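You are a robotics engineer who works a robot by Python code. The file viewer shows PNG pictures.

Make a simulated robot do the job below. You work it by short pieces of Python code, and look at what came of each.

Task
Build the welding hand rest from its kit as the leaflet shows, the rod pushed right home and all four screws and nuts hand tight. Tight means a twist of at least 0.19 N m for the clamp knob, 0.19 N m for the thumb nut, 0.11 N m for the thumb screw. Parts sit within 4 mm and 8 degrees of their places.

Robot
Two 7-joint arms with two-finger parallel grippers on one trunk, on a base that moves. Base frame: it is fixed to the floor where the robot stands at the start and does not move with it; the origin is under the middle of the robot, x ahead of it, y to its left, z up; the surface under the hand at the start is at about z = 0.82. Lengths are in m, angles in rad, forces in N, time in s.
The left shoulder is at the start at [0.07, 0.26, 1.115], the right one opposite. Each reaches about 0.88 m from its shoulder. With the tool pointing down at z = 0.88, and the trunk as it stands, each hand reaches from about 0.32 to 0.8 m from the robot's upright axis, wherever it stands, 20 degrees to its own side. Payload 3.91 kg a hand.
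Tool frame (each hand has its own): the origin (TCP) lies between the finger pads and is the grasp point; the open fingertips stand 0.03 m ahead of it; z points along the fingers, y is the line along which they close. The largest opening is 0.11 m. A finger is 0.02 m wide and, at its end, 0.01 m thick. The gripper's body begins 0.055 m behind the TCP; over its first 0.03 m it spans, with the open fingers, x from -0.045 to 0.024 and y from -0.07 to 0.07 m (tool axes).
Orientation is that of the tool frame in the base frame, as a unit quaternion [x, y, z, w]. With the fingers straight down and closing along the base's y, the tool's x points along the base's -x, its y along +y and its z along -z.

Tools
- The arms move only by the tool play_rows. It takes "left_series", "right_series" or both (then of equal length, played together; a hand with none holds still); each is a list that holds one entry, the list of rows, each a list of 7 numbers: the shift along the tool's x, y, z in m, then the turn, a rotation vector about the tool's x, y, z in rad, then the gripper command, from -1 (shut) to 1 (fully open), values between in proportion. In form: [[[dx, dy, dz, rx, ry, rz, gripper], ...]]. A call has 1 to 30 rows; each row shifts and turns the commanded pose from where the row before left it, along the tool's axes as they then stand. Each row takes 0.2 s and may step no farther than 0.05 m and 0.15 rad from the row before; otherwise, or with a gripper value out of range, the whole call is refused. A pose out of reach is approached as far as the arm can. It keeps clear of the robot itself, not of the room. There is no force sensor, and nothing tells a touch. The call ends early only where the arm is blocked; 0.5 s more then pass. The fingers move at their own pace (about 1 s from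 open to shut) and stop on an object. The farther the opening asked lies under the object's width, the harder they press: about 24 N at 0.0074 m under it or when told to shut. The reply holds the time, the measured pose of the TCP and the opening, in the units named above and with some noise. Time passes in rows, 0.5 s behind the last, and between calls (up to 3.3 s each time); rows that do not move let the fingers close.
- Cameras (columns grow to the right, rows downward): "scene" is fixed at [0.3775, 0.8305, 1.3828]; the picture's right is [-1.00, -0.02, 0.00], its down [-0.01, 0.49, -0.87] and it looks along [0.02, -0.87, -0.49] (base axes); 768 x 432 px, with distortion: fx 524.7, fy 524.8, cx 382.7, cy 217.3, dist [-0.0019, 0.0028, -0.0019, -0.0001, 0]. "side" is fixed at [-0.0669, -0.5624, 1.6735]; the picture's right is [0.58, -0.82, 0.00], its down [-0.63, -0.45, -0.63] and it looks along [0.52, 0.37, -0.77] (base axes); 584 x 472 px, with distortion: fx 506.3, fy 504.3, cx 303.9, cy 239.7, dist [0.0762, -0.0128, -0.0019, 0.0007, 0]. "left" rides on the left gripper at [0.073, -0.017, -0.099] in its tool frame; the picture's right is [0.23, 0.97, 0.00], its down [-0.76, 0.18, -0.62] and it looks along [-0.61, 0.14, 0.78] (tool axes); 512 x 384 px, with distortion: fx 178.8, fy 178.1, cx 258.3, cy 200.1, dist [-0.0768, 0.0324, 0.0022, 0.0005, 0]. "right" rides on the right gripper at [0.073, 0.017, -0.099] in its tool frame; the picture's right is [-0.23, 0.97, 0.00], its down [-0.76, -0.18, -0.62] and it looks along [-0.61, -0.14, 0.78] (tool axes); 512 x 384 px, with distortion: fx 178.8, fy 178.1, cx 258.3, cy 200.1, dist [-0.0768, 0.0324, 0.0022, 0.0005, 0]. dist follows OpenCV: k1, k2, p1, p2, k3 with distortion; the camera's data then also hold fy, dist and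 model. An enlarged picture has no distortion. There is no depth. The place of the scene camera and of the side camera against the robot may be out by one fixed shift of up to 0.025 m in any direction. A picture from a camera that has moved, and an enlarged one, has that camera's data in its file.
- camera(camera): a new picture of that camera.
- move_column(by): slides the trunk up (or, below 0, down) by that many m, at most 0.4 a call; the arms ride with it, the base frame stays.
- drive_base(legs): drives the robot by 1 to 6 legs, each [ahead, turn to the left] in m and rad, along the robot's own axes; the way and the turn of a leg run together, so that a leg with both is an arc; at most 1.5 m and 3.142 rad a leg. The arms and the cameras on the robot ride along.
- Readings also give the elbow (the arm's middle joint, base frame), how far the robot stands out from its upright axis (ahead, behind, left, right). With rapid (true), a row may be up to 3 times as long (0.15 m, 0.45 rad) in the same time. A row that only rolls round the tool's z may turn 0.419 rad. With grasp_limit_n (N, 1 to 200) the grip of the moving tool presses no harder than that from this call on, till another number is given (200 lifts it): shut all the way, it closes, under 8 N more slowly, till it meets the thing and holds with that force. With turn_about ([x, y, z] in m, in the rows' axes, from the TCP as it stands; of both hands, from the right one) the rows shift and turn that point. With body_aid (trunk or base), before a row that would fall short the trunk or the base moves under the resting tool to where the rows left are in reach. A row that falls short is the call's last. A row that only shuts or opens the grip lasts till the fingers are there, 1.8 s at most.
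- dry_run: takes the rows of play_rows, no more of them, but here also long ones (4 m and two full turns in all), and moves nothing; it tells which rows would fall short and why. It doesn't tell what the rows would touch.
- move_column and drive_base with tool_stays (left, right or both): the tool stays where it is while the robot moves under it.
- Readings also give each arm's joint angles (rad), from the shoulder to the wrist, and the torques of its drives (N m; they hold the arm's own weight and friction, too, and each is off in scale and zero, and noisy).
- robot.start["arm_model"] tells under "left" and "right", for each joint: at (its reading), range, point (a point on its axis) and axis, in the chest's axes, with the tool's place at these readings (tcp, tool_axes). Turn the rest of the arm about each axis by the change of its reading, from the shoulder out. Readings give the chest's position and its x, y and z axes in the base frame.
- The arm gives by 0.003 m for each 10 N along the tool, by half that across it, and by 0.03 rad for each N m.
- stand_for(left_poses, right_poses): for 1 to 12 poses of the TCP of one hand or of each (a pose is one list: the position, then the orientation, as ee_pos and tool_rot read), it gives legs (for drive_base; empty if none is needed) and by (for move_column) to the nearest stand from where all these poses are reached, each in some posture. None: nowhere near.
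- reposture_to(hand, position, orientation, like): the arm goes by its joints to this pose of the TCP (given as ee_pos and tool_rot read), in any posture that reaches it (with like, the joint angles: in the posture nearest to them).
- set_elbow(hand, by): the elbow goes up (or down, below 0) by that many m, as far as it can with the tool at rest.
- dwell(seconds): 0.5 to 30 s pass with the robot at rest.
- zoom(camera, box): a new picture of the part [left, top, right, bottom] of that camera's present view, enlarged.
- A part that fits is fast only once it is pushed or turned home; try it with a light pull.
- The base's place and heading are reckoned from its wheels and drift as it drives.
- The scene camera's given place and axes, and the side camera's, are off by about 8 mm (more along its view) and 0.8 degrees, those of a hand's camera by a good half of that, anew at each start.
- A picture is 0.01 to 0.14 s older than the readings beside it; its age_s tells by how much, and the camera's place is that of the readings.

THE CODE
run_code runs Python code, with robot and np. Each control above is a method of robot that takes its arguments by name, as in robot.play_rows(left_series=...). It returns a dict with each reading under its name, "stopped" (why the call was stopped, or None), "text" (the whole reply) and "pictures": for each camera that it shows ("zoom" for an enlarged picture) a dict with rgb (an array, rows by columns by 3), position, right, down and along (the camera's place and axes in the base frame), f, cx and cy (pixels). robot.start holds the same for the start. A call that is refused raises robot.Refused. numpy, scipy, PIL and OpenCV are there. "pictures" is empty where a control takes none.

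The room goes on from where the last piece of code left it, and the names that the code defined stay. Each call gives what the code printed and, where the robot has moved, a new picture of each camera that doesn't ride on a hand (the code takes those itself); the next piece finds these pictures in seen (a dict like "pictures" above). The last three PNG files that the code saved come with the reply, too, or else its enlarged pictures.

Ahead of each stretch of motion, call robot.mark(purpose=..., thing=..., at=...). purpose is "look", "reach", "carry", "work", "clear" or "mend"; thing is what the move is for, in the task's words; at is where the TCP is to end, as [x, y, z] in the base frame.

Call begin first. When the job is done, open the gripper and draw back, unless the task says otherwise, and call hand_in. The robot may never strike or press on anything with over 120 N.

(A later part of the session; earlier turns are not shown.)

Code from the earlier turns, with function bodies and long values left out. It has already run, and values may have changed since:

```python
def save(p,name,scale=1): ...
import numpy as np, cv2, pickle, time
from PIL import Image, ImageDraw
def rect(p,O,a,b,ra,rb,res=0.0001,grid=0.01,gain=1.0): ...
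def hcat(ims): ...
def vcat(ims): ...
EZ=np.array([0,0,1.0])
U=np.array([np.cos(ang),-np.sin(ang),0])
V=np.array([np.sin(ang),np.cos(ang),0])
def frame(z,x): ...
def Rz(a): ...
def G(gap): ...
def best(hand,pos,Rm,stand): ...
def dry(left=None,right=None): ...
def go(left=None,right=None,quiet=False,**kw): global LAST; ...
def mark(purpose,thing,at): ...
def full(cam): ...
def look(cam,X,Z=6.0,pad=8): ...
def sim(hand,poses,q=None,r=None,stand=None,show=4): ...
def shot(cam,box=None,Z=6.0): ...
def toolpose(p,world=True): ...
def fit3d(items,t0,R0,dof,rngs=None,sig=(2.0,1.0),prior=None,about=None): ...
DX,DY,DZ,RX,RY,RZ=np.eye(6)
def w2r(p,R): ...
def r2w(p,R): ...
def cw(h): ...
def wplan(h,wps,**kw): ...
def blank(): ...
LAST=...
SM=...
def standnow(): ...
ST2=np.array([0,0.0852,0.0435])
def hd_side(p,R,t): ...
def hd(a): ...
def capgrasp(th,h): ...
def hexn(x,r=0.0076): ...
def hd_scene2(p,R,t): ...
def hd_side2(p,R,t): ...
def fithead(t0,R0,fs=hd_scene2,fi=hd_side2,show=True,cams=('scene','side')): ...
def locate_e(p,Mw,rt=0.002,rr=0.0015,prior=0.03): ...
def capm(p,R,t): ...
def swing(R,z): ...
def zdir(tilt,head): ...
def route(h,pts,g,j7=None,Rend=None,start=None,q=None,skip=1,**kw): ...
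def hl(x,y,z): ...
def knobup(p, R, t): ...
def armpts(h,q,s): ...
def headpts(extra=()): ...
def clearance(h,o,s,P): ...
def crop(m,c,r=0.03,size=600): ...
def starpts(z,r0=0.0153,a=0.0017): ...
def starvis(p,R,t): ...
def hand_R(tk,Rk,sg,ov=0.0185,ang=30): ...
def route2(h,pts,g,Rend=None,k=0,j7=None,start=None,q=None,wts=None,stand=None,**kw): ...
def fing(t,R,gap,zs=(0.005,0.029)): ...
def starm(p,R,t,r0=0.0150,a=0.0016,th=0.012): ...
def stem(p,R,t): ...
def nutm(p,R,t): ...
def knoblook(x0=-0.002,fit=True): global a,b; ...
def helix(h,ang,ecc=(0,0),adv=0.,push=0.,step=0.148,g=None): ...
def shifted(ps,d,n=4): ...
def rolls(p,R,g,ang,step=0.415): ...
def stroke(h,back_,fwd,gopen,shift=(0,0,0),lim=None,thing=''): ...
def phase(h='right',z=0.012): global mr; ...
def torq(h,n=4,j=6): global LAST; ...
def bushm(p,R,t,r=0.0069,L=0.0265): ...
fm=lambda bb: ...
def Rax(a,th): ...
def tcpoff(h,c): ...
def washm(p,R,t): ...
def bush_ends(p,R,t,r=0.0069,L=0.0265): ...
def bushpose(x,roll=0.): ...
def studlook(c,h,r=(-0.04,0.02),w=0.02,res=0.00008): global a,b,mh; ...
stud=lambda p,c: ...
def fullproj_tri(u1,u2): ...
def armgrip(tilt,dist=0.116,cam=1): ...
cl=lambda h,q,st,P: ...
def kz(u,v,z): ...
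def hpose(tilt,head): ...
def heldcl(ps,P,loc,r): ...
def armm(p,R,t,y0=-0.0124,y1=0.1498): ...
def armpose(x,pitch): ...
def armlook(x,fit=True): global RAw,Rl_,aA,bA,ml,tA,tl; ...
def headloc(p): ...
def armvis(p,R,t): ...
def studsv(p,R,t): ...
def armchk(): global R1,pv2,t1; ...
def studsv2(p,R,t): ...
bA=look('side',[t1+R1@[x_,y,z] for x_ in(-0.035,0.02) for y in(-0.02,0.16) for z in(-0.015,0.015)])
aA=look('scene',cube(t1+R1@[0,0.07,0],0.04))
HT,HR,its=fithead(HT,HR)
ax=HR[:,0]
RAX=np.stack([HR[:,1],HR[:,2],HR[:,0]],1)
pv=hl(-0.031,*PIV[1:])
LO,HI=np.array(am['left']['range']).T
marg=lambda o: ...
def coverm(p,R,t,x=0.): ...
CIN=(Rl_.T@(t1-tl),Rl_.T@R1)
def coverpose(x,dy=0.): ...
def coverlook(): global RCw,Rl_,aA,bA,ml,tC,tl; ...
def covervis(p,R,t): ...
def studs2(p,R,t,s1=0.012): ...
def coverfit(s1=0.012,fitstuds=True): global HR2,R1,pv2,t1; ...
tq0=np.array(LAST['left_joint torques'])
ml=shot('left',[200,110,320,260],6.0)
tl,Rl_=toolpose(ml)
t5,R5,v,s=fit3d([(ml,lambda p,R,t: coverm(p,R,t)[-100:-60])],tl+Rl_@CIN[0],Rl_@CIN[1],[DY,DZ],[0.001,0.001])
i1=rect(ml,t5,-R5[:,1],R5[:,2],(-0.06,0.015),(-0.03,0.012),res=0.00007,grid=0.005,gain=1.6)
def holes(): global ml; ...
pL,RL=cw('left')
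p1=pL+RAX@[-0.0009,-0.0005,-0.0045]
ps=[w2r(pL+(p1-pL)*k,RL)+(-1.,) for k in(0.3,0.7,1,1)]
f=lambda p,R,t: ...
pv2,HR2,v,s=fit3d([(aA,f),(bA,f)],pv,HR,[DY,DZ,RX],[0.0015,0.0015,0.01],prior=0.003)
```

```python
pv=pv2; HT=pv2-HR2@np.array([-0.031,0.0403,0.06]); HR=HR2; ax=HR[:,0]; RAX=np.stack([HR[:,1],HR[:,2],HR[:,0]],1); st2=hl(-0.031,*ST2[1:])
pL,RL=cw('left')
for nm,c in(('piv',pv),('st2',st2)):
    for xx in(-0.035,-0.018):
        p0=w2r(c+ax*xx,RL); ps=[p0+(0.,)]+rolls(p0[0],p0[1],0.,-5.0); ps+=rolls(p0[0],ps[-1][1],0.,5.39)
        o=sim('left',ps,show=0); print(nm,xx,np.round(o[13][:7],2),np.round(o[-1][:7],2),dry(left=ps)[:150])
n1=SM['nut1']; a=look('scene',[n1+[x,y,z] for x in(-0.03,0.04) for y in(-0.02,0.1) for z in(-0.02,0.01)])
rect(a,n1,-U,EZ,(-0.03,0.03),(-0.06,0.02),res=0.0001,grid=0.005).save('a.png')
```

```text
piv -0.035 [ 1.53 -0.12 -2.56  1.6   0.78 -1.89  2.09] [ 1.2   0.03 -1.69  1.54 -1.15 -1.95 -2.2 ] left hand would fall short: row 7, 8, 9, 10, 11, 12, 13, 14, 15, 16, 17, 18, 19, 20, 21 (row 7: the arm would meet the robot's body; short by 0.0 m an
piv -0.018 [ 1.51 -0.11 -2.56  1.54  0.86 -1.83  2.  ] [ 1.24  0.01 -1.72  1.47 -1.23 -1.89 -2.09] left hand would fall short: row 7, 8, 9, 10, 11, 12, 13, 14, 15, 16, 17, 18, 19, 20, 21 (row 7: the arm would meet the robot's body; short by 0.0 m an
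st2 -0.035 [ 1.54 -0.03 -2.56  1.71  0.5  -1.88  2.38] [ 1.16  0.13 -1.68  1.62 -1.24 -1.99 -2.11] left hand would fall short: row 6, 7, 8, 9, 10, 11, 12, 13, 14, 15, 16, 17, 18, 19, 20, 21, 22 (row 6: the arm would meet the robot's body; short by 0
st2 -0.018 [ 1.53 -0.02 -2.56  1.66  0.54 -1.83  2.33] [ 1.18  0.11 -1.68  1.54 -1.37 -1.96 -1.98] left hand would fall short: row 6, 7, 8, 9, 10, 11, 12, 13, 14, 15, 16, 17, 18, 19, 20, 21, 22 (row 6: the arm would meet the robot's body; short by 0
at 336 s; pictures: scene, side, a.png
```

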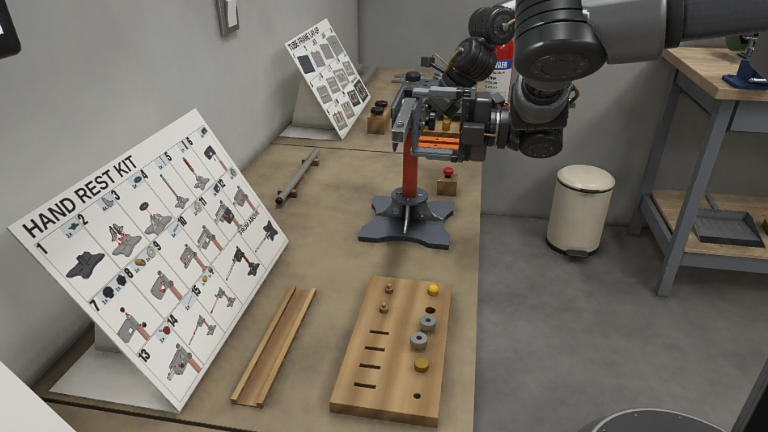

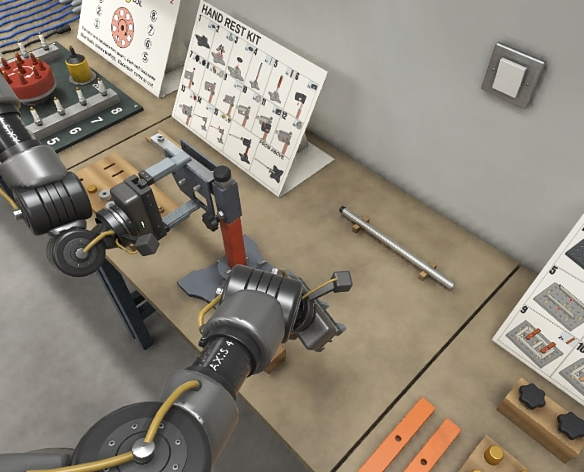

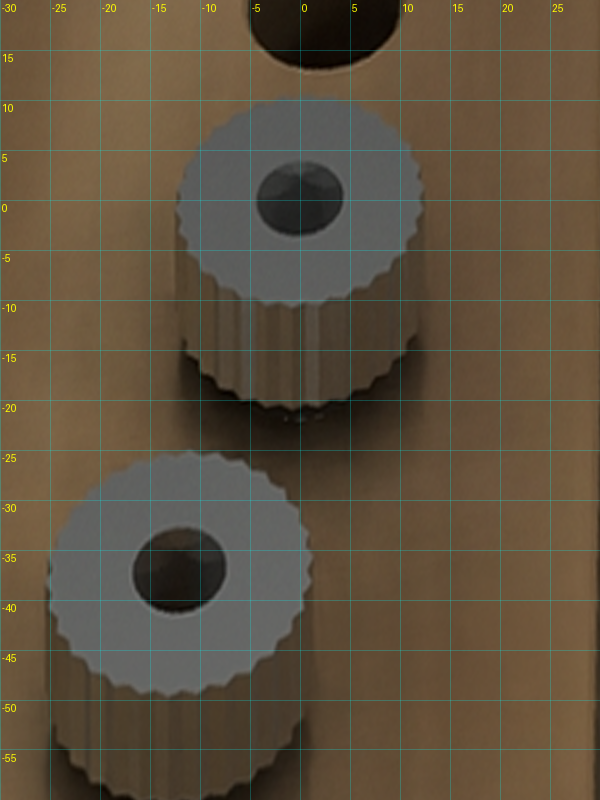

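```python
s0=standnow()
def rel(ps,s1,s0=None):
    """reported-frame poses meant for stand s1, as the same arm poses at stand s0"""
    s0=standnow() if s0 is None else s0; Rd=Rz(s0[2]-s1[2])
    return [(np.array([s0[0],s0[1],s0[3]])+Rd@(p-np.array([s1[0],s1[1],s1[3]])),Rd@R,g) for p,R,g in ps]
def turned(dh,d=0.,tr=None):
    s=standnow().copy(); s[2]+=dh; s[0]+=d*np.cos(s[2]); s[1]+=d*np.sin(s[2]); s[3]=s[3] if tr is None else tr; return s
def thin(ps,n): 
    idx=np.unique(np.round(np.linspace(0,len(ps)-1,n+1)).astype(int)[1:]); return [ps[i] for i in idx]
pL,RL=cw('left'); NUTZ=0.0165     # nut's top face this far ahead of the TCP
def nutplan(s1,nut,stud_,xdir,via=([0.26,0.12,0.98],50,-40),j7=2.75,verbose=False):
    pn=nut+EZ*NUTZ; Rn=frame(-EZ,xdir); pre=rel([w2r(pn+EZ*0.06,Rn)+(0,)],s1)[0]; prew=r2w(*pre[:2])
    out=None
    for k in(-1,0):
        a1=route2('left',[(pL-ax*0.05+V*0.003,zdir(89,-11),0.02),(np.array([0.24,0.15,1.0]),zdir(55,-45),0.06),(prew[0]-U*0.03-V*0.03+EZ*0.01,zdir(15,-45),0.03),(prew[0],-EZ,0)],G(0.036),Rend=prew[1],k=k,wts=[0.001,1,0.8,0.1])
        o1=sim('left',a1,show=0)
        if out is None or marg(o1)>marg(out[1]): out=(a1,o1)
    a1,o1=out
    a2=wplan('left',[(pn,Rn,None)],start=w2r(pn+EZ*0.06,Rn)+(0.,)); o2=sim('left',a2,q=o1[-1][:7],stand=s1,show=0)
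    hv=stud_-ax*(0.008+NUTZ+0.0103)
    a3=route2('left',[(pn+EZ*0.035,-EZ,0.012),(np.array(via[0]),zdir(*via[1:]),0.06),(hv-ax*0.04+V*0.02,zdir(86,-14),0.025),(hv,ax,0)],-1,j7=j7,wts=[0.001,1,1,0.05],start=(pn,Rn,-1.),q=o2[-1][:7],stand=s1)
    o3=sim('left',a3,q=o2[-1][:7],stand=s1,show=0)
    p,R,_=a3[-1]; p=p+ax*0.018; a4=rolls(p,R,-1.,5.39); a4+=rolls(p,a4[-1][1],-1.,-5.39)
    o4=sim('left',a4,q=o3[-1][:7],stand=s1,show=0)
    return a1,a2,a3,a4,o1,o2,o3,o4
for dh in(-0.2,-0.3,-0.4):
  for d in(0,-0.06):
    s1=turned(dh,d)
    a1,a2,a3,a4,o1,o2,o3,o4=nutplan(s1,SM['nut1'],pv,Rz(0.2)@V)
    txt=dry(left=thin(a1,9)+rel(a2[-1:]+thin(a3,10)+a4[2:13:3]+[a4[12]],s1))
    print(dh,d,len(a1),len(a3),[round(marg(o),2) for o in(o1,o2,o3,o4)],np.round(o2[-1][:7],2),np.round(o3[-1][:7],2),np.round(o4[12][:7],2),txt[:130])
blank()
```

```text
-0.2 0 36 37 [0.0, 0.04, 0.09, 0.01] [ 1.    0.89 -1.34  1.45 -1.3  -0.32  1.03] [ 0.29 -0.12 -0.73  1.76  1.18 -0.3   2.75] [ 0.49  0.04 -1.02  1.66  1.46 -0.49 -2.49] left hand would fall short: row 4, 5, 6, 7, 8 (row 4: joint 3, 5 at its end (1 is at the shoulder); short by 0.043 m and 0.454 rad
-0.2 -0.06 36 35 [0.0, 0.27, 0.01, 0.01] [ 1.29  0.75 -1.82  1.21 -1.09 -0.05  1.04] [ 0.59  0.03 -1.05  1.47  1.4  -0.55  2.75] [ 0.7   0.09 -1.2   1.39  1.46 -0.68 -2.51] left hand would fall short: row 4, 5, 6, 7, 8 (row 4: joint 3, 5 at its end (1 is at the shoulder); short by 0.043 m and 0.454 rad
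-0.3 0 37 37 [0.0, 0.12, 0.01, 0.01] [ 0.97  1.05 -1.39  1.56 -1.21 -0.28  1.1 ] [ 0.34  0.04 -0.85  1.83  1.42 -0.38  2.75] [ 0.41  0.09 -0.9   1.78  1.46 -0.44 -2.58] left hand would fall short: row 4, 5, 6, 7, 8, 9 (row 4: joint 3, 5 at its end (1 is at the shoulder); short by 0.037 m and 0.401 
-0.3 -0.06 37 36 [0.0, 0.11, 0.02, 0.01] [ 1.07  0.92 -1.44  1.3  -1.23 -0.21  0.99] [ 0.5   0.07 -0.9   1.59  1.4  -0.49  2.75] [ 0.59  0.13 -1.02  1.52  1.46 -0.59 -2.54] left hand would fall short: row 4, 5, 6, 7, 8, 9 (row 4: joint 3, 5 at its end (1 is at the shoulder); short by 0.037 m and 0.401 
-0.4 0 38 38 [0.0, 0.21, 0.01, 0.01] [ 0.92  1.2  -1.43  1.66 -1.12 -0.26  1.14] [ 0.27  0.08 -0.75  1.93  1.43 -0.35  2.75] [ 0.33  0.13 -0.78  1.88  1.46 -0.4  -2.59] left hand would fall short: row 4, 5, 6, 7, 8, 9, 10 (row 4: joint 3, 5 at its end (1 is at the shoulder); short by 0.03 m and 0.3
-0.4 -0.06 38 37 [0.0, 0.19, 0.01, 0.01] [ 1.06  1.07 -1.51  1.44 -1.14 -0.18  1.08] [ 0.43  0.11 -0.78  1.7   1.42 -0.44  2.75] [ 0.5   0.17 -0.86  1.64  1.46 -0.52 -2.56] left hand would fall short: row 4, 5, 6, 7, 8, 9 (row 4: joint 3, 5 at its end (1 is at the shoulder); short by 0.03 m and 0.332 r
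at 336 s; pictures: scene, side, z.png
```

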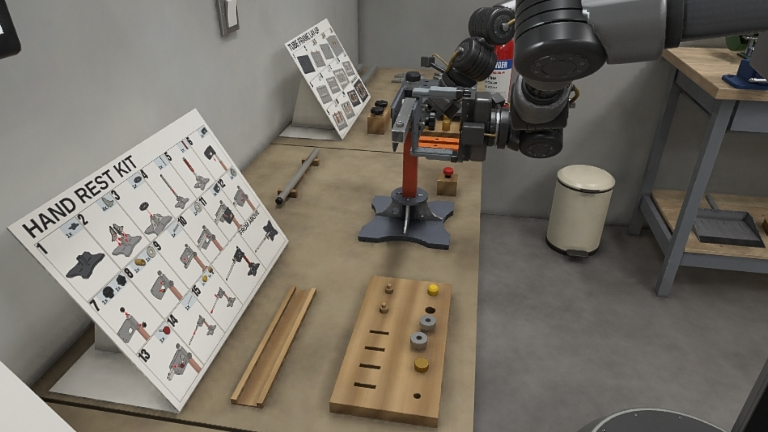

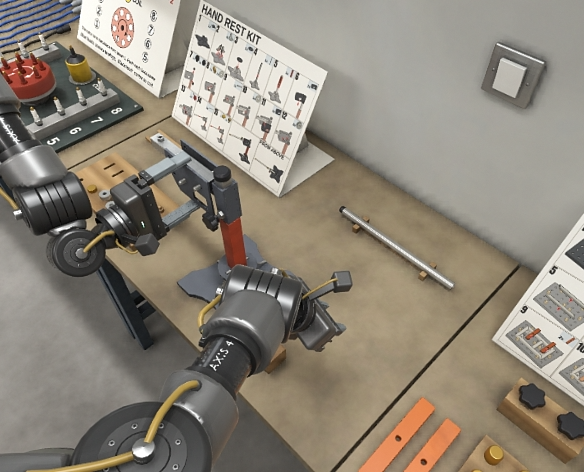

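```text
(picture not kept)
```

```python
def mg(h,p,R,st):
    b=best(h,*w2r(p,R),st); return -1 if b is None or b[1] is None else round(float(b[0]),2)
h1=hl(-0.017,0.1203,0.0738)
for hdg in(0.0,0.12,0.24):
  for d in(0,0.05):
    for tr in(0.225,0.16):
        s1=turned(hdg-s0[2],d,tr); Rl=frame(ax,EZ)
        b=best('right',*w2r(pv-ax*0.02,Rl),s1)
        print(hdg,d,tr,'nuts',[mg('right',SM[k]+EZ*NUTZ,frame(-EZ,-U),s1) for k in('nut1','nut2')],'piv,st2,pin',[mg('right',c-ax*0.025,Rl,s1) for c in(pv,st2,h1-ax*0.03)],np.round(b[1][:6],2),'pinpick',mg('right',np.array([0.247,-0.282,0.895]),frame(-EZ,-U),s1))
```

```text
0.0 0 0.225 nuts [-1, -1] piv,st2,pin [0.49, 0.44, 0.32] [ 0.23  0.09 -0.65  1.91  0.91 -0.48] pinpick 0.48
0.0 0 0.16 nuts [-1, -1] piv,st2,pin [0.34, 0.37, 0.23] [ 0.31  0.03 -0.62  2.05  0.99 -0.62] pinpick 0.39
0.0 0.05 0.225 nuts [-1, -1] piv,st2,pin [0.4, 0.42, 0.32] [ 0.1   0.07 -0.64  2.07  0.92 -0.44] pinpick 0.47
0.0 0.05 0.16 nuts [-1, -1] piv,st2,pin [0.29, 0.34, 0.23] [ 0.23  0.03 -0.69  2.21  1.11 -0.6 ] pinpick 0.42
0.12 0 0.225 nuts [-1, -1] piv,st2,pin [0.36, 0.45, 0.34] [ 0.14  0.13 -0.53  2.02  0.92 -0.47] pinpick 0.49
0.12 0 0.16 nuts [0.04, -1] piv,st2,pin [0.34, 0.39, 0.26] [ 0.22  0.04 -0.47  2.16  0.97 -0.62] pinpick 0.41
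0.12 0.05 0.225 nuts [0.08, -1] piv,st2,pin [0.33, 0.45, 0.34] [ 0.07  0.19 -0.65  2.17  1.08 -0.46] pinpick 0.42
0.12 0.05 0.16 nuts [0.08, -1] piv,st2,pin [0.18, 0.29, 0.14] [ 0.06 -0.1  -0.35  2.32  0.82 -0.6 ] pinpick 0.34
0.24 0 0.225 nuts [0.18, -1] piv,st2,pin [0.38, 0.48, 0.31] [ 0.08  0.23 -0.5   2.11  1.04 -0.49] pinpick 0.47
0.24 0 0.16 nuts [0.15, 0.1] piv,st2,pin [0.24, 0.34, 0.26] [ 0.21  0.2  -0.51  2.26  1.2  -0.63] pinpick 0.37
0.24 0.05 0.225 nuts [0.26, 0.16] piv,st2,pin [0.24, 0.35, 0.3] [-0.01  0.28 -0.59  2.26  1.17 -0.45] pinpick 0.48
0.24 0.05 0.16 nuts [0.32, 0.15] piv,st2,pin [0.09, 0.19, 0.15] [-0.03 -0.28  0.    2.41  0.49 -0.64] pinpick 0.36
at 336 s; pictures: none, as the robot has not moved
```

```python
import inspect
names=['cw','w2r','r2w','wplan','mv','go','safe','dry','grip','G','mark','route2','helix','shifted','rolls','stroke','torq','basemove','zdir','frame','swing','sim','best','fm','mg','marg','standnow','back','turned','rel','thin','clearance','cl','heldcl','shot','look','rect','cube','full','overlay','proj','tri','onz','locate','fitstand','studlook','tcpoff','toolpose','now','fit3d','circ','cylsil']
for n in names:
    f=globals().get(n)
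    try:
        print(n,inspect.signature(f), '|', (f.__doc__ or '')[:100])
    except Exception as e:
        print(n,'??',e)
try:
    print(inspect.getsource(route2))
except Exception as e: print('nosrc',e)
blank()
```

```text
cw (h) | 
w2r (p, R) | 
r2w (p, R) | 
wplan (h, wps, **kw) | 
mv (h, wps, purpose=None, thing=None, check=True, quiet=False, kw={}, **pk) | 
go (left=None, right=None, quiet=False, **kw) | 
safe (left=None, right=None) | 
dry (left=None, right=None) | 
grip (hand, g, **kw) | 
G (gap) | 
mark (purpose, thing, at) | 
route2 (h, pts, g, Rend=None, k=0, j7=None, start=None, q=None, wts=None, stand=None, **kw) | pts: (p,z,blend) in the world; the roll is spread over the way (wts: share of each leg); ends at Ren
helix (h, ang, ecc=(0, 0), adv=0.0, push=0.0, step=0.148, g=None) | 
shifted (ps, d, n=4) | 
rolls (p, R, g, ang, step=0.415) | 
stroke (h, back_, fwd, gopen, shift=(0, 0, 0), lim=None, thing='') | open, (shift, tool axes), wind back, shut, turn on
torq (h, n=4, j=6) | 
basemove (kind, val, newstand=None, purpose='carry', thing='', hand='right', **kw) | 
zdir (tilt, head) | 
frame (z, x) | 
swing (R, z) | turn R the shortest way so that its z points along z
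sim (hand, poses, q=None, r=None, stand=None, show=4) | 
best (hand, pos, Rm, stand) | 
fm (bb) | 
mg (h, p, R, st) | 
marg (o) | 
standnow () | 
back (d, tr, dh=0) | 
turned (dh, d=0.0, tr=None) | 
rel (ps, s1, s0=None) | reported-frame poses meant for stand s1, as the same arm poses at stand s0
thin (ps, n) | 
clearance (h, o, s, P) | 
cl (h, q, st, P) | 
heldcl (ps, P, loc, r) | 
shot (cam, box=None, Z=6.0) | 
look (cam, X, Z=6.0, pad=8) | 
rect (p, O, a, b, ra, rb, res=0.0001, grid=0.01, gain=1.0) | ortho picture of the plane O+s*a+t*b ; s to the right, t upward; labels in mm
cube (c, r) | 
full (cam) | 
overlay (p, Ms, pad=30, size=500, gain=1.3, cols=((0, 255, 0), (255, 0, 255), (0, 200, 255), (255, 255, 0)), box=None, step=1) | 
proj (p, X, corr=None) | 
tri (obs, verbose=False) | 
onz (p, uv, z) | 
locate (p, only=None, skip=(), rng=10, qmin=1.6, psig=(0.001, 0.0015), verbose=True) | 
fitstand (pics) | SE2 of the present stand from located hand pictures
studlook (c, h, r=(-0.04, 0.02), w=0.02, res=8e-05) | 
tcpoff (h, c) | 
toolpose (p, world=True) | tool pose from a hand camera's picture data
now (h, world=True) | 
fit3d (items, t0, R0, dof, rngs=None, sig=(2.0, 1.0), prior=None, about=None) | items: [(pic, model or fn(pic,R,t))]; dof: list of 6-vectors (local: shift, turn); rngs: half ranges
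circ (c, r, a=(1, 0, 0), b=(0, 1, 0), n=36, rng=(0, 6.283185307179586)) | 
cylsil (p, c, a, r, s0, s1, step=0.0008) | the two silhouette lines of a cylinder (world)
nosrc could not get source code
at 336 s; pictures: z.png
```

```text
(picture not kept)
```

```python
import dis,sys
print(sys.version)
def brief(f):
    out=[]
    for i in dis.get_instructions(f):
        if i.opname in ('RESUME','PUSH_NULL','PRECALL','CACHE','COPY_FREE_VARS','MAKE_CELL','KW_NAMES','NOP'): continue
        a=i.argrepr
        if a.startswith('NULL + '): a=a[7:]
        if a.startswith('NULL|self + '): a=a[12:]
        if a.startswith('<code'): a='<code>'
        op=i.opname
        if op.startswith('LOAD_'): out.append(('.' if op in('LOAD_ATTR','LOAD_METHOD') else '')+a)
        elif op.startswith('STORE_'): out.append('='+a+';')
        elif op=='BINARY_OP' or op=='COMPARE_OP': out.append('{'+a+'}')
        elif op.startswith('CALL'): out.append('C%s'%(i.arg if i.arg is not None else ''))
        elif op=='BINARY_SUBSCR': out.append('[]')
        elif op=='RETURN_VALUE': out.append('RET')
        else: out.append(op.lower()[:10]+('(%s)'%i.arg if i.arg is not None and op.startswith(('BUILD','UNPACK')) else ''))
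    return ' '.join(out)
for n in ['wplan','mv','go','route2','helix','shifted','rolls','stroke']:
    print('##',n,brief(globals()[n]))
blank()
```

```text
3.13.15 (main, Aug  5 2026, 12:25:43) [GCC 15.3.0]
## wplan plan + NULL h, wps get_iter w swap build_list(0) swap get_iter for_iter =w; w2r + NULL w 0 [] w 1 [] C2 tuple + NULL w 2 None binary_sli C1 {+} list_appen jump_backw end_for pop_top swap =w; build_tupl(2) build_map(0) kw dict_merge C1 RET swap pop_top swap =w; reraise
## mv wplan + NULL h, wps build_tupl(2) build_map(0) pk dict_merge C1 =ps; check to_bool pop_jump_i safe + NULL () build_map(0) h, ps build_map(1) dict_merge C1 pop_top purpose to_bool pop_jump_i mark + NULL purpose, thing ps -1 [] 0 [] C3 pop_top go + NULL () build_map(0) h, ps build_map(1) dict_merge 'quiet' quiet build_map(1) dict_merge kw dict_merge C1 =r; r 'stopped' [] to_bool pop_jump_i RuntimeError + NULL r 'text' [] C1 raise_vara r RET
## go 'left' left build_tupl(2) 'right' right build_tupl(2) build_tupl(2) get_iter h ps swap build_map(0) swap get_iter for_iter unpack_seq(2) =h, ps; ps pop_jump_i jump_backw h list + NULL ps C1 map_add jump_backw end_for pop_top =seq; =h; =ps; max + NULL <code> make_funct seq .values + NULL|self C0 get_iter C0 C1 =N; seq get_iter for_iter =h, seq; h copy copy [] seq, h [] -1 [] build_list(1) N len + NULL seq, h [] C1 {-} {*} {+=} swap swap =; jump_backw end_for pop_top int + NULL np .ceil + NULL|self N 30 {/} C1 C1 =nc; np .linspace + NULL|self 0 N, nc 1 {+} C3 .round + NULL|self C0 .astype + NULL|self int C1 =cuts; zip + NULL cuts None -1 binary_sli cuts 1 None binary_sli C2 get_iter for_iter unpack_seq(2) =a, b; seq .items + NULL|self C0 get_iter h s swap build_map(0) swap get_iter for_iter unpack_seq(2) =h, s; h '_series' {+} relrows + NULL CMD h []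 0 [] CMD h [] 1 [] s, a b binary_sli C3 build_list(1) map_add jump_backw end_for pop_top =args; =h; =s; robot .play_rows () build_map(0) args dict_merge kw dict_merge C1 =r, r; =LAST; seq .items + NULL|self C0 get_iter for_iter unpack_seq(2) =h, s; list + NULL s, b 1 {-} [] C1 CMD h =; jump_backw end_for pop_top LOG .append + NULL|self r CMD get_iter h swap build_map(0) swap get_iter for_iter =h, h; list + NULL CMD h [] C1 map_add jump_backw end_for pop_top swap =h; build_tupl(2) C1 pop_top r 'stopped' [] to_bool pop_jump_i jump_backw print + NULL 'STOPPED' r 'text' [] C2 pop_top pop_top jump_forwa end_for pop_top quiet to_bool pop_jump_i status + NULL r tuple + NULL seq C1 C2 pop_top r RET swap pop_top swap =ps; =h; reraise swap pop_top swap =s; =h; reraise swap pop_top swap =h; reraise
## route2 start pop_jump_i cw + NULL h C1 jump_forwa start None 2 binary_sli unpack_seq(2) =p0; =R0; start pop_jump_i CMD h [] 2 [] jump_forwa start 2 [] =g0; np .asarray + NULL|self p0 C1 build_list(1) pts get_iter x swap build_list(0) swap get_iter for_iter =x; np .asarray + NULL|self x 0 [] float C2 list_appen jump_backw end_for pop_top swap =x; {+} =P; R0 build_list(1) =Rs; pts get_iter for_iter =x; Rs .append + NULL|self swing + NULL Rs -1 [] x 1 [] C2 C1 pop_top jump_backw end_for pop_top wts pop_jump_i np .array + NULL|self range + NULL len + NULL pts C1 C1 get_iter i swap build_list(0) swap get_iter for_iter =i; max + NULL np .linalg .norm + NULL|self P i 1 {+} [] P i [] {-} C1 np .linalg .norm + NULL|self rv + NULL Rs i [] .T Rs i 1 {+} [] {@} C1 C1 3 {/} C2 list_appen jump_backw end_for pop_top swap =i; C1 jump_forwa np .asarray + NULL|self wts float C2 =L; np .concatenate + NULL|self 0 build_list(1) np .cumsum + NULL|self L C1 build_list(2) C1 L .sum + NULL|self C0 {/} =C; C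 P R0 Rs g g0 h kw p0 pts start build_tupl(11) <code> make_funct set_functi =build; Rend pop_jump_i Rs -1 [] .T Rend {@} =d, build; np .arctan2 + NULL|self d (1, 0) [] d (0, 0) [] C2 2 np .pi {*} k {*} {+} C1 RET 0.0 =psi; j7 pop_jump_i h 'right' {bool(==)} pop_jump_i 1 jump_forwa -1 =sg; best + NULL h build_list(1) w2r + NULL P -1 [] Rs -1 [] C2 list_exten stand pop_jump_i standnow + NULL C0 jump_forwa stand list_appen C6 C0 =b; q pop_jump_i LAST h '_joint angles' {+} [] jump_forwa q =q0; sim + NULL h build 0.0 C1 q, stand 0 ('q', 'stand', 'show') C5 =o; sg j7 o -1 [] 6 [] {-} {*} =psi; range + NULL 2 C1 get_iter for_iter =it; sim + NULL h build psi C1 q, stand 0 ('q', 'stand', 'show') C5 =o; psi sg j7 o -1 [] 6 [] {-} {*} {+=} =psi; jump_backw end_for pop_top build psi C1 RET swap pop_top swap =x; reraise swap pop_top swap =i; reraise
## helix CMD h [] unpack_seq(3) =p, R; =g0, g; pop_jump_i g0 jump_forwa g =g; int + NULL np .ceil + NULL|self abs + NULL ang C1 step {/} C1 C1 =n; np .array + NULL|self ecc 0 [] ecc 1 [] 0 build_list(3) C1 =e, p; R, e {@} {+} =c; build_list(0) =out; range + NULL 1 n 1 {+} C2 get_iter for_iter =i; R Rz + NULL ang, i {*} n {/} C1 {@} =Ri, out; .append + NULL|self c, Ri e {@} {-} R None None build_slic(2) 2 build_tupl(2) [] adv, i {*} n {/} push min + NULL 1 i 3 {/} C2 {*} {+} {*} {+} Ri, g build_tupl(3) C1 pop_top jump_backw end_for pop_top out RET
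## shifted w2r + NULL d None C2 0 [] w2r + NULL np .zeros + NULL|self 3 C1 None C2 0 [] {-} =d; enumerate + NULL ps C1 get_iter i p R g swap build_list(0) swap get_iter for_iter unpack_seq(2) =i; unpack_seq(3) =p, R; =g, p; d min + NULL 1 i 1 {+} n {/} C2 {*} {+} R, g build_tupl(3) list_appen jump_backw end_for pop_top swap =g; =R; =p; =i; RET swap pop_top swap =g; =R; =p; =i; reraise
## rolls int + NULL np .ceil + NULL|self abs + NULL ang C1 step {/} 1e-06 {-} C1 C1 =n; range + NULL n C1 get_iter i swap build_list(0) swap get_iter for_iter =i, p; R Rz + NULL ang, i 1 {+} {*} n {/} C1 {@} g build_tupl(3) list_appen jump_backw end_for pop_top swap =i; RET swap pop_top swap =i; reraise
## stroke CMD h [] unpack_seq(3) =p, R; =g, p; R G + NULL gopen C1 build_tupl(3) build_list(1) =ps; np .any + NULL|self shift C1 to_bool pop_jump_i p, R np .asarray + NULL|self shift float C2 {@} {+} =p, ps; .append + NULL|self p, R G + NULL gopen C1 build_tupl(3) C1 pop_top ps rolls + NULL p, R G + NULL gopen C1 back_ unary_nega C4 {+=} =ps, ps; -1 [] 1 [] =R, ps; .append + NULL|self p, R -1.0 build_tupl(3) C1 pop_top ps, fwd to_bool pop_jump_i rolls + NULL p, R -1.0 fwd C4 jump_forwa build_list(0) {+=} =ps; safe + NULL () build_map(0) h, ps build_map(1) dict_merge C1 pop_top mark + NULL 'work' thing, p C3 pop_top go + NULL () build_map(0) h, ps build_map(1) dict_merge lim pop_jump_i build_map(0) jump_forwa dict + NULL lim ('grasp_limit_n',) C1 dict_merge C1 =r; print + NULL np .round + NULL|self r, h '_joint torques' {+} [] 2 C2 C1 pop_top r RET
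at 336 s; pictures: z.png
```

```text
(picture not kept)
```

```python
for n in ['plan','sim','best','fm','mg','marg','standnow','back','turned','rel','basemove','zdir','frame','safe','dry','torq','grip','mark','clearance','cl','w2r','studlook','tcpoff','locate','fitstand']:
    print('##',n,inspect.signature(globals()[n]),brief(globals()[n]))
blank()
```

```text
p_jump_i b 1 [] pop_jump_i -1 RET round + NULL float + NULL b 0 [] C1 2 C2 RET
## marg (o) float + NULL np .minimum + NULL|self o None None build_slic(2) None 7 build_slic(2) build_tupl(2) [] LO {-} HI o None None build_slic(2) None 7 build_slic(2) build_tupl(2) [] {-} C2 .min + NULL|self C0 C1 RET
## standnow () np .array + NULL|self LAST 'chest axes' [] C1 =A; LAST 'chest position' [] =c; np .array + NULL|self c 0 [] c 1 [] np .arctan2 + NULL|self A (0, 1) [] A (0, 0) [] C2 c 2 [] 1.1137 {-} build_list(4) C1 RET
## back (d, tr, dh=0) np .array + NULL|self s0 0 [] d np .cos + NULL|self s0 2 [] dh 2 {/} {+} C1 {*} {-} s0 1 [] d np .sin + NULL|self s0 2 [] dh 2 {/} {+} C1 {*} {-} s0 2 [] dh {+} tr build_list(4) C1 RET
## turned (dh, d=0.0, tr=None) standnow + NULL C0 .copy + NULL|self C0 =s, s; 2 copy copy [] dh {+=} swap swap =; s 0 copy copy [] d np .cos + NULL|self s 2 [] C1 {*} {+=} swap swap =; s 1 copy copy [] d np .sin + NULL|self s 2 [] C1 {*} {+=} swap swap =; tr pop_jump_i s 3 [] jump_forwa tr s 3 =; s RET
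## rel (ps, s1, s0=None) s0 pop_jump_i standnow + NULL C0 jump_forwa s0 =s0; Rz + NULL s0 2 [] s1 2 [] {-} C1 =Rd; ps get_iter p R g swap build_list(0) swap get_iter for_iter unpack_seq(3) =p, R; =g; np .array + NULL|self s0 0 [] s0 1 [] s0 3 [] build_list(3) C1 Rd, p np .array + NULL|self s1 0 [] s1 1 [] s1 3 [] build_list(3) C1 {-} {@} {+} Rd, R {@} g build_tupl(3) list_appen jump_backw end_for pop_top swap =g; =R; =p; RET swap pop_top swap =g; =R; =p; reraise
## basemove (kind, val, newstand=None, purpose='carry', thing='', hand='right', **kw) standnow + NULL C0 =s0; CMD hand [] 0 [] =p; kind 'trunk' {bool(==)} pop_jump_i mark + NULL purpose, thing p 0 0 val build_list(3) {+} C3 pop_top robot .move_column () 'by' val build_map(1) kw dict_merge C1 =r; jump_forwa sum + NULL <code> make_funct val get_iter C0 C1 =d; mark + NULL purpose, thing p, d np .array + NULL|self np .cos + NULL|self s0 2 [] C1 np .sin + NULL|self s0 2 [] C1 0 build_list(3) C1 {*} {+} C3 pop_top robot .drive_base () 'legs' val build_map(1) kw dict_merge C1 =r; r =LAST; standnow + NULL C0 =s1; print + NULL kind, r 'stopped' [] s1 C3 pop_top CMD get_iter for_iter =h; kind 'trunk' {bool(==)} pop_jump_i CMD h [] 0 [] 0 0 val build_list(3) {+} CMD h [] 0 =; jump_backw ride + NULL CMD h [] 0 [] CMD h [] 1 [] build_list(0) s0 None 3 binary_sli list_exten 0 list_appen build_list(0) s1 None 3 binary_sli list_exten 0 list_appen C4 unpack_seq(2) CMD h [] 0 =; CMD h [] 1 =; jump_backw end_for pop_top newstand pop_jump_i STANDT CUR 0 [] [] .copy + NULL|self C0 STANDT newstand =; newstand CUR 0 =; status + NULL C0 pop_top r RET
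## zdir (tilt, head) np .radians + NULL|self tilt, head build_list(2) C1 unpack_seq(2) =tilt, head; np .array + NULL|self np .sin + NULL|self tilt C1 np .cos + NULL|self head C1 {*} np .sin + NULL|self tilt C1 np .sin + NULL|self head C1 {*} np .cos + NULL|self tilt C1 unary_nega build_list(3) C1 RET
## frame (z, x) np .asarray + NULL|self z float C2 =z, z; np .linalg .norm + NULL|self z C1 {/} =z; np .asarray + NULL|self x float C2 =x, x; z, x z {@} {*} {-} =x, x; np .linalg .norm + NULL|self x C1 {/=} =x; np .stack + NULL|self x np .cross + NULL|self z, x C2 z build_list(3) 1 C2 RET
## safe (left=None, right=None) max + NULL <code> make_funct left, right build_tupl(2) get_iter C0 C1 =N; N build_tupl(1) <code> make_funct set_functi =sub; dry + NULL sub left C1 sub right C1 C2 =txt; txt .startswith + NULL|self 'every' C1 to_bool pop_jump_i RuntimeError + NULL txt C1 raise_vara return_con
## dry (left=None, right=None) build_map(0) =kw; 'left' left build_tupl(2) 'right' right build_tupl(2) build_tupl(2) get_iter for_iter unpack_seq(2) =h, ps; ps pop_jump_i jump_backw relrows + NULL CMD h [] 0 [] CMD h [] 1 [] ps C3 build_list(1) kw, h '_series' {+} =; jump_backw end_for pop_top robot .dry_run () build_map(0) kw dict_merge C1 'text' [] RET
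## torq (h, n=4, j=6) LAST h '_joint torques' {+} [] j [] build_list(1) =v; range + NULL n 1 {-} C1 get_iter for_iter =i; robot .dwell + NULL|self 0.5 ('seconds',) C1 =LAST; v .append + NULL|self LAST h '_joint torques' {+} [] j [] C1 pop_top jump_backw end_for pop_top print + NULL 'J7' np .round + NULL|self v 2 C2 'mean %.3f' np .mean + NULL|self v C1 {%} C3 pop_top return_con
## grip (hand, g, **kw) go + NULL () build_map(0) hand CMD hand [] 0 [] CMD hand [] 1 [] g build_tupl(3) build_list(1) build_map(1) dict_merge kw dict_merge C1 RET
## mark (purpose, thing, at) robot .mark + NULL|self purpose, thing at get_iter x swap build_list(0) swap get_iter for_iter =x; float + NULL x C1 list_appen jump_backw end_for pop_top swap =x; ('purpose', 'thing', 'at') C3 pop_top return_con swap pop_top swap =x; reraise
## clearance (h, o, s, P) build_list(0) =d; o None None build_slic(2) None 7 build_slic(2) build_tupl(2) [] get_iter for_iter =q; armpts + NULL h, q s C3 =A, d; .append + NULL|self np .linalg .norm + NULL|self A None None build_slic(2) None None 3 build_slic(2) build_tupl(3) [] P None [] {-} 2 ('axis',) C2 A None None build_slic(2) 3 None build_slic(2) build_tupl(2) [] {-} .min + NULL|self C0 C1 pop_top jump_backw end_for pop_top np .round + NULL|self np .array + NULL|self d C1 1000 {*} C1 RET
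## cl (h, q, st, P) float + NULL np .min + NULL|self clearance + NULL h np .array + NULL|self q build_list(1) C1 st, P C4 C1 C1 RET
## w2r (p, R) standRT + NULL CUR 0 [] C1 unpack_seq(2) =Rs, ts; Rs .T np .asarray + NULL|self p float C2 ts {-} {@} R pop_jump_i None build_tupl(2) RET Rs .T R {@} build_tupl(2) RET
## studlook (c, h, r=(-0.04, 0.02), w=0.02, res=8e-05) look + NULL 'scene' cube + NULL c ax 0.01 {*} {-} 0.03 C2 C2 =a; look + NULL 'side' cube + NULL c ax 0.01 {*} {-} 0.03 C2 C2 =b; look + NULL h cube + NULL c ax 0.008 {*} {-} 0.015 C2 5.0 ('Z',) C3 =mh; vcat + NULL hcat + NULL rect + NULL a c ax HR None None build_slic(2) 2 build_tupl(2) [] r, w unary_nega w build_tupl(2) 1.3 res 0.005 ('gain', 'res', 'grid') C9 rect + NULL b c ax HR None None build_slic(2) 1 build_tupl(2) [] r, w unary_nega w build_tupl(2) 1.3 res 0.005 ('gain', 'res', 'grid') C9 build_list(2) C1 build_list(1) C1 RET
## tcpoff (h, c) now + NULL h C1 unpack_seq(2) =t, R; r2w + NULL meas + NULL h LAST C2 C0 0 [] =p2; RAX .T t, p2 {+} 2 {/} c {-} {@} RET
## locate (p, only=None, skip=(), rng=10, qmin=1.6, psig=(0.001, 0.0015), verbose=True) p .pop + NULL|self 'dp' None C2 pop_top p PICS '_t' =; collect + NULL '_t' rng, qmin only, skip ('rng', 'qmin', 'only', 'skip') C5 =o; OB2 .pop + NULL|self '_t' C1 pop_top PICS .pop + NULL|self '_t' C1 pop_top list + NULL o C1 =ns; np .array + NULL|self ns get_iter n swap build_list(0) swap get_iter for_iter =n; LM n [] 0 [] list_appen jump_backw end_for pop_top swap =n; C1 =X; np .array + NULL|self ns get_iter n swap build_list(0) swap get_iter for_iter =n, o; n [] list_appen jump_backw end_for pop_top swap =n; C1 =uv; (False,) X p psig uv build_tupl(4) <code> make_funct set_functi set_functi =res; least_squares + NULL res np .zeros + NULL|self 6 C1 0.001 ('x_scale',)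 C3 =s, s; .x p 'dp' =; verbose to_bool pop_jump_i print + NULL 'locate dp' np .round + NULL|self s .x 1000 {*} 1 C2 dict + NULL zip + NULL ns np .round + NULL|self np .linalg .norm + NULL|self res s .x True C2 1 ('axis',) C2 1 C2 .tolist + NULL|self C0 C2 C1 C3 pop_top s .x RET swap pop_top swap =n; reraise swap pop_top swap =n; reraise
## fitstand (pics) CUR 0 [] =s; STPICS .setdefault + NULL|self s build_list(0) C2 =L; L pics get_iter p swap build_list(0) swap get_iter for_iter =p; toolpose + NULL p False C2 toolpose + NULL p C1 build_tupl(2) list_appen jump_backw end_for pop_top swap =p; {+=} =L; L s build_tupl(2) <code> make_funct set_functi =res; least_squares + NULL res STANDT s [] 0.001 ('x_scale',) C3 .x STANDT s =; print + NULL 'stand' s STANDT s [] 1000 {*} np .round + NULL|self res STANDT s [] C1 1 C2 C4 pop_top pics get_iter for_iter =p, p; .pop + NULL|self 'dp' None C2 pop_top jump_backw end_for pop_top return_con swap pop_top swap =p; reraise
at 336 s; pictures: z.png
```

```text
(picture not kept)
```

```python
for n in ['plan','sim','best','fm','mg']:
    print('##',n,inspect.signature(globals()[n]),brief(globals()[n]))
print(LO,HI)
print(standnow(), cw('left')[0], cw('right')[0])
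blank()
```

```text
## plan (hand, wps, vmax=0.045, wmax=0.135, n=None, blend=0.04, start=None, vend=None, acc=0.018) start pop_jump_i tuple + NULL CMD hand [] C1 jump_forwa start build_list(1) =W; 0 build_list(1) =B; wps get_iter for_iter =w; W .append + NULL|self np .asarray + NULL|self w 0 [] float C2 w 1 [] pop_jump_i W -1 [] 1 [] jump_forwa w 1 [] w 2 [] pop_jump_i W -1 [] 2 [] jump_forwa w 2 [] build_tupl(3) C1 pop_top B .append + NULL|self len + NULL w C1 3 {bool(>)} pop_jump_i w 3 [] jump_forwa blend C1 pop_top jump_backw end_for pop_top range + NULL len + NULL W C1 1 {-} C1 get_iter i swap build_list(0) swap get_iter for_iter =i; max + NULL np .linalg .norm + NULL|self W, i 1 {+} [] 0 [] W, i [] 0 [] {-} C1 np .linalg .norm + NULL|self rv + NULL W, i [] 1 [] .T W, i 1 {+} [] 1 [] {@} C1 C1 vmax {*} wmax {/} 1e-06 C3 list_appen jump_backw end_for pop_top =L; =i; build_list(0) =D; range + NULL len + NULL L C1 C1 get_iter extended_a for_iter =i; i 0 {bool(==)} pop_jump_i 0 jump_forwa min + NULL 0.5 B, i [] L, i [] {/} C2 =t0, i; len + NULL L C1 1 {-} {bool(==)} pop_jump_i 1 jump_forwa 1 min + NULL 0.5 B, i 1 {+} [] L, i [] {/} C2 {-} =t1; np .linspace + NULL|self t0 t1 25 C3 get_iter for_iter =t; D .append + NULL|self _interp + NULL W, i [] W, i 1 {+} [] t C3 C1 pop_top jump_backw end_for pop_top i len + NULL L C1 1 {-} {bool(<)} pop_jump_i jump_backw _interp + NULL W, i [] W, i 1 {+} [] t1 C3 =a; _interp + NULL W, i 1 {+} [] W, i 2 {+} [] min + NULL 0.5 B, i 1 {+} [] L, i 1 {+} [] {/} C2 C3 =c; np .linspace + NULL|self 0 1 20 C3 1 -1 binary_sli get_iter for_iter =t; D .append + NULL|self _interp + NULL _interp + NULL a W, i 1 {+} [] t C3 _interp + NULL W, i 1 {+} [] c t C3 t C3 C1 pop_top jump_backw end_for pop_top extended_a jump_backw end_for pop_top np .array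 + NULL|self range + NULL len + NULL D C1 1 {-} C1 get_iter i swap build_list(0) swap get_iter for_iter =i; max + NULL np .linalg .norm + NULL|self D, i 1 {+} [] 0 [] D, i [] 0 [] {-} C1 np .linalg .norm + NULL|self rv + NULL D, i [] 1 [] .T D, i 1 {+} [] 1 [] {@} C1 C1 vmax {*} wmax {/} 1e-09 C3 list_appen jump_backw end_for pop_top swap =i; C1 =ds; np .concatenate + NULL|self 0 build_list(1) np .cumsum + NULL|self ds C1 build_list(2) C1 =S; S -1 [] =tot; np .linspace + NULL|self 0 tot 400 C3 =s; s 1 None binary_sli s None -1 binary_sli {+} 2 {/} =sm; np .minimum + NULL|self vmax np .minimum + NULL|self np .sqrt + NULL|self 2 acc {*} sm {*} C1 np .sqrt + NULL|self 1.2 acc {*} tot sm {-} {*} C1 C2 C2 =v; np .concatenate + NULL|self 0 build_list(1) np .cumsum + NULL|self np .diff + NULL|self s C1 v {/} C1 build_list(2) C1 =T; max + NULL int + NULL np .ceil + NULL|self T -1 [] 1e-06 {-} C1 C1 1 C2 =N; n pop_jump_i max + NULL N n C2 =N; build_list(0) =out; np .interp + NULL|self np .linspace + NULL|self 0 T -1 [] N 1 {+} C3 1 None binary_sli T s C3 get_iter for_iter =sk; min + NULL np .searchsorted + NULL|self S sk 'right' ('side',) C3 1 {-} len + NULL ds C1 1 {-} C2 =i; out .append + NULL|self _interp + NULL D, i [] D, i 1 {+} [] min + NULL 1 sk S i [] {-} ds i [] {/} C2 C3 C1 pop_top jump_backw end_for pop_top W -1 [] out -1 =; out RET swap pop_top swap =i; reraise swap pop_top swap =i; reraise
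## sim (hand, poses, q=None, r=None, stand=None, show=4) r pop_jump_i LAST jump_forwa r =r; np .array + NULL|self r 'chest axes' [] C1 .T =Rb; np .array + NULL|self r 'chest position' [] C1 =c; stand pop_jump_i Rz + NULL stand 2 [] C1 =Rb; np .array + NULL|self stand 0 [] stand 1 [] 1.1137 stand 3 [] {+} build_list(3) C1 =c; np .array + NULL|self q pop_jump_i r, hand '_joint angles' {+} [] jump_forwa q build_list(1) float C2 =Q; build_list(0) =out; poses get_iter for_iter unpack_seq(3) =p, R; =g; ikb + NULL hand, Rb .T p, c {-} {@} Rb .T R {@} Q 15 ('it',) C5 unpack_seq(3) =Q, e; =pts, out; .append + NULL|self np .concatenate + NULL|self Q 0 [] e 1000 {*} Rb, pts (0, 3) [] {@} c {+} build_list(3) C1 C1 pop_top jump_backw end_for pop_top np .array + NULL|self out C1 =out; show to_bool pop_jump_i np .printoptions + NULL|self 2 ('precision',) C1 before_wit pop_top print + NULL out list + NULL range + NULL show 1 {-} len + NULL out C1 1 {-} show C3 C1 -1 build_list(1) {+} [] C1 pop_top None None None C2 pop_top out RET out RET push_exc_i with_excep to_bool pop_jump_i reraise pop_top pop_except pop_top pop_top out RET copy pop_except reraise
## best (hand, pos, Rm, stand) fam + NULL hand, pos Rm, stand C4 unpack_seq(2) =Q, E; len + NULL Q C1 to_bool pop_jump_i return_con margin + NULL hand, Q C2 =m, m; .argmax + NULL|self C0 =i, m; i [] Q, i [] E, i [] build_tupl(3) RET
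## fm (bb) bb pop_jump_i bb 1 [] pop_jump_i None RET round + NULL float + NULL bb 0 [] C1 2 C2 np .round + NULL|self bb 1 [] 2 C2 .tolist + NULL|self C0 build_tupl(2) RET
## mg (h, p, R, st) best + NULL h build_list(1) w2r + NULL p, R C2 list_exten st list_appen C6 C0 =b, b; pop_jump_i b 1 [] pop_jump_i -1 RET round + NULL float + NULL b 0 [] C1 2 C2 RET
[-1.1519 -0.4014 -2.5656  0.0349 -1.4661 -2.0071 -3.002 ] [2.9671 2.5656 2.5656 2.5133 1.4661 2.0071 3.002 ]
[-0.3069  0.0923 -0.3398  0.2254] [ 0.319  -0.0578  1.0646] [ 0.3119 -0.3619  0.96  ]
at 336 s; pictures: z.png
```

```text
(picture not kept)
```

```python
a=shot('scene'); b=shot('side')
save(vcat([cv2.resize(a['rgb'],None,fx=1.5,fy=1.5,interpolation=cv2.INTER_CUBIC),cv2.resize(b['rgb'],None,fx=1.9,fy=1.9,interpolation=cv2.INTER_CUBIC)]),'o.png') if 'save' in globals() else None
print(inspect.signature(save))
```

```text
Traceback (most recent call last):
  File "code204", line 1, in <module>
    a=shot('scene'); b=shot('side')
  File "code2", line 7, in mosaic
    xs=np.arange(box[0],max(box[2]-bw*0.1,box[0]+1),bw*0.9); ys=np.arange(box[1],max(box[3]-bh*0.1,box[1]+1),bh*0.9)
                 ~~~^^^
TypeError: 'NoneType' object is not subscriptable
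at 336 s; pictures: none, as the robot has not moved
```

```python
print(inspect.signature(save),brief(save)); print(brief(full)); print(brief(look))
a=full('scene'); b=full('side')
save(vcat([cv2.resize(a['rgb'],None,fx=1.5,fy=1.5,interpolation=cv2.INTER_CUBIC),cv2.resize(b['rgb'],None,fx=1.9,fy=1.9,interpolation=cv2.INTER_CUBIC)]),'o.png')
```

```text
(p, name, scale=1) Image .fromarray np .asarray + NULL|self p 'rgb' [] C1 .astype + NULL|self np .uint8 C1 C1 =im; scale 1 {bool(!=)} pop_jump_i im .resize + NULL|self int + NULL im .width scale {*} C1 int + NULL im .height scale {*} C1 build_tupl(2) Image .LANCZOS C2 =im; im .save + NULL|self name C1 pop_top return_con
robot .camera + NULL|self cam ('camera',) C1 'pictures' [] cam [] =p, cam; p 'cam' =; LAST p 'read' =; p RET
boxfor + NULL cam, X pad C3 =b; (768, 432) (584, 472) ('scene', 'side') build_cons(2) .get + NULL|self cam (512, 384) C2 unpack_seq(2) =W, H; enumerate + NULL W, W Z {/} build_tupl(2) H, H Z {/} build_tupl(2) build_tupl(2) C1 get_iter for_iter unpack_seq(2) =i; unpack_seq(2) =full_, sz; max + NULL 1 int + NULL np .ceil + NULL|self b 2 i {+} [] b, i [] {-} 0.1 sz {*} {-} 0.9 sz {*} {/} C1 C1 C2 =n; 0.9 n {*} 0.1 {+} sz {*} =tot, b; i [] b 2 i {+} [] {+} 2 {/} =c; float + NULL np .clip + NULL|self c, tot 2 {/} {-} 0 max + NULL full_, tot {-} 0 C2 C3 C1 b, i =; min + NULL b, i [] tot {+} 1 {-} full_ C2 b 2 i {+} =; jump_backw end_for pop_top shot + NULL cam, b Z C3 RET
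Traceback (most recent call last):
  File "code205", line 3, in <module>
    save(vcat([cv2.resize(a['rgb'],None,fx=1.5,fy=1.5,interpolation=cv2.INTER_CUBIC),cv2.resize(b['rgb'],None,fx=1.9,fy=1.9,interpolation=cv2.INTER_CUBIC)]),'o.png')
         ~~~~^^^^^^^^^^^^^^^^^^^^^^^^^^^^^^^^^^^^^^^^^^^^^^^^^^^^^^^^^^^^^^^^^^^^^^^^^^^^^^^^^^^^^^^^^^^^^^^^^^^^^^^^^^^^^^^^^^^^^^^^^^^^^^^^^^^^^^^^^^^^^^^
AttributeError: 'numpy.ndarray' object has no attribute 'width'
at 336 s; pictures: none, as the robot has not moved
```

```python
def PI(p,s=1.0,gain=1.0):
    im=Image.fromarray(np.clip(np.asarray(p['rgb']).astype(float)*gain,0,255).astype(np.uint8))
    return im.resize((int(im.width*s),int(im.height*s)),Image.LANCZOS) if s!=1 else im
a=full('scene'); b=full('side')
vcat([PI(a,1.5),PI(b,1.9)]).save('o.png')
```

```text
at 336 s; pictures: o.png
```

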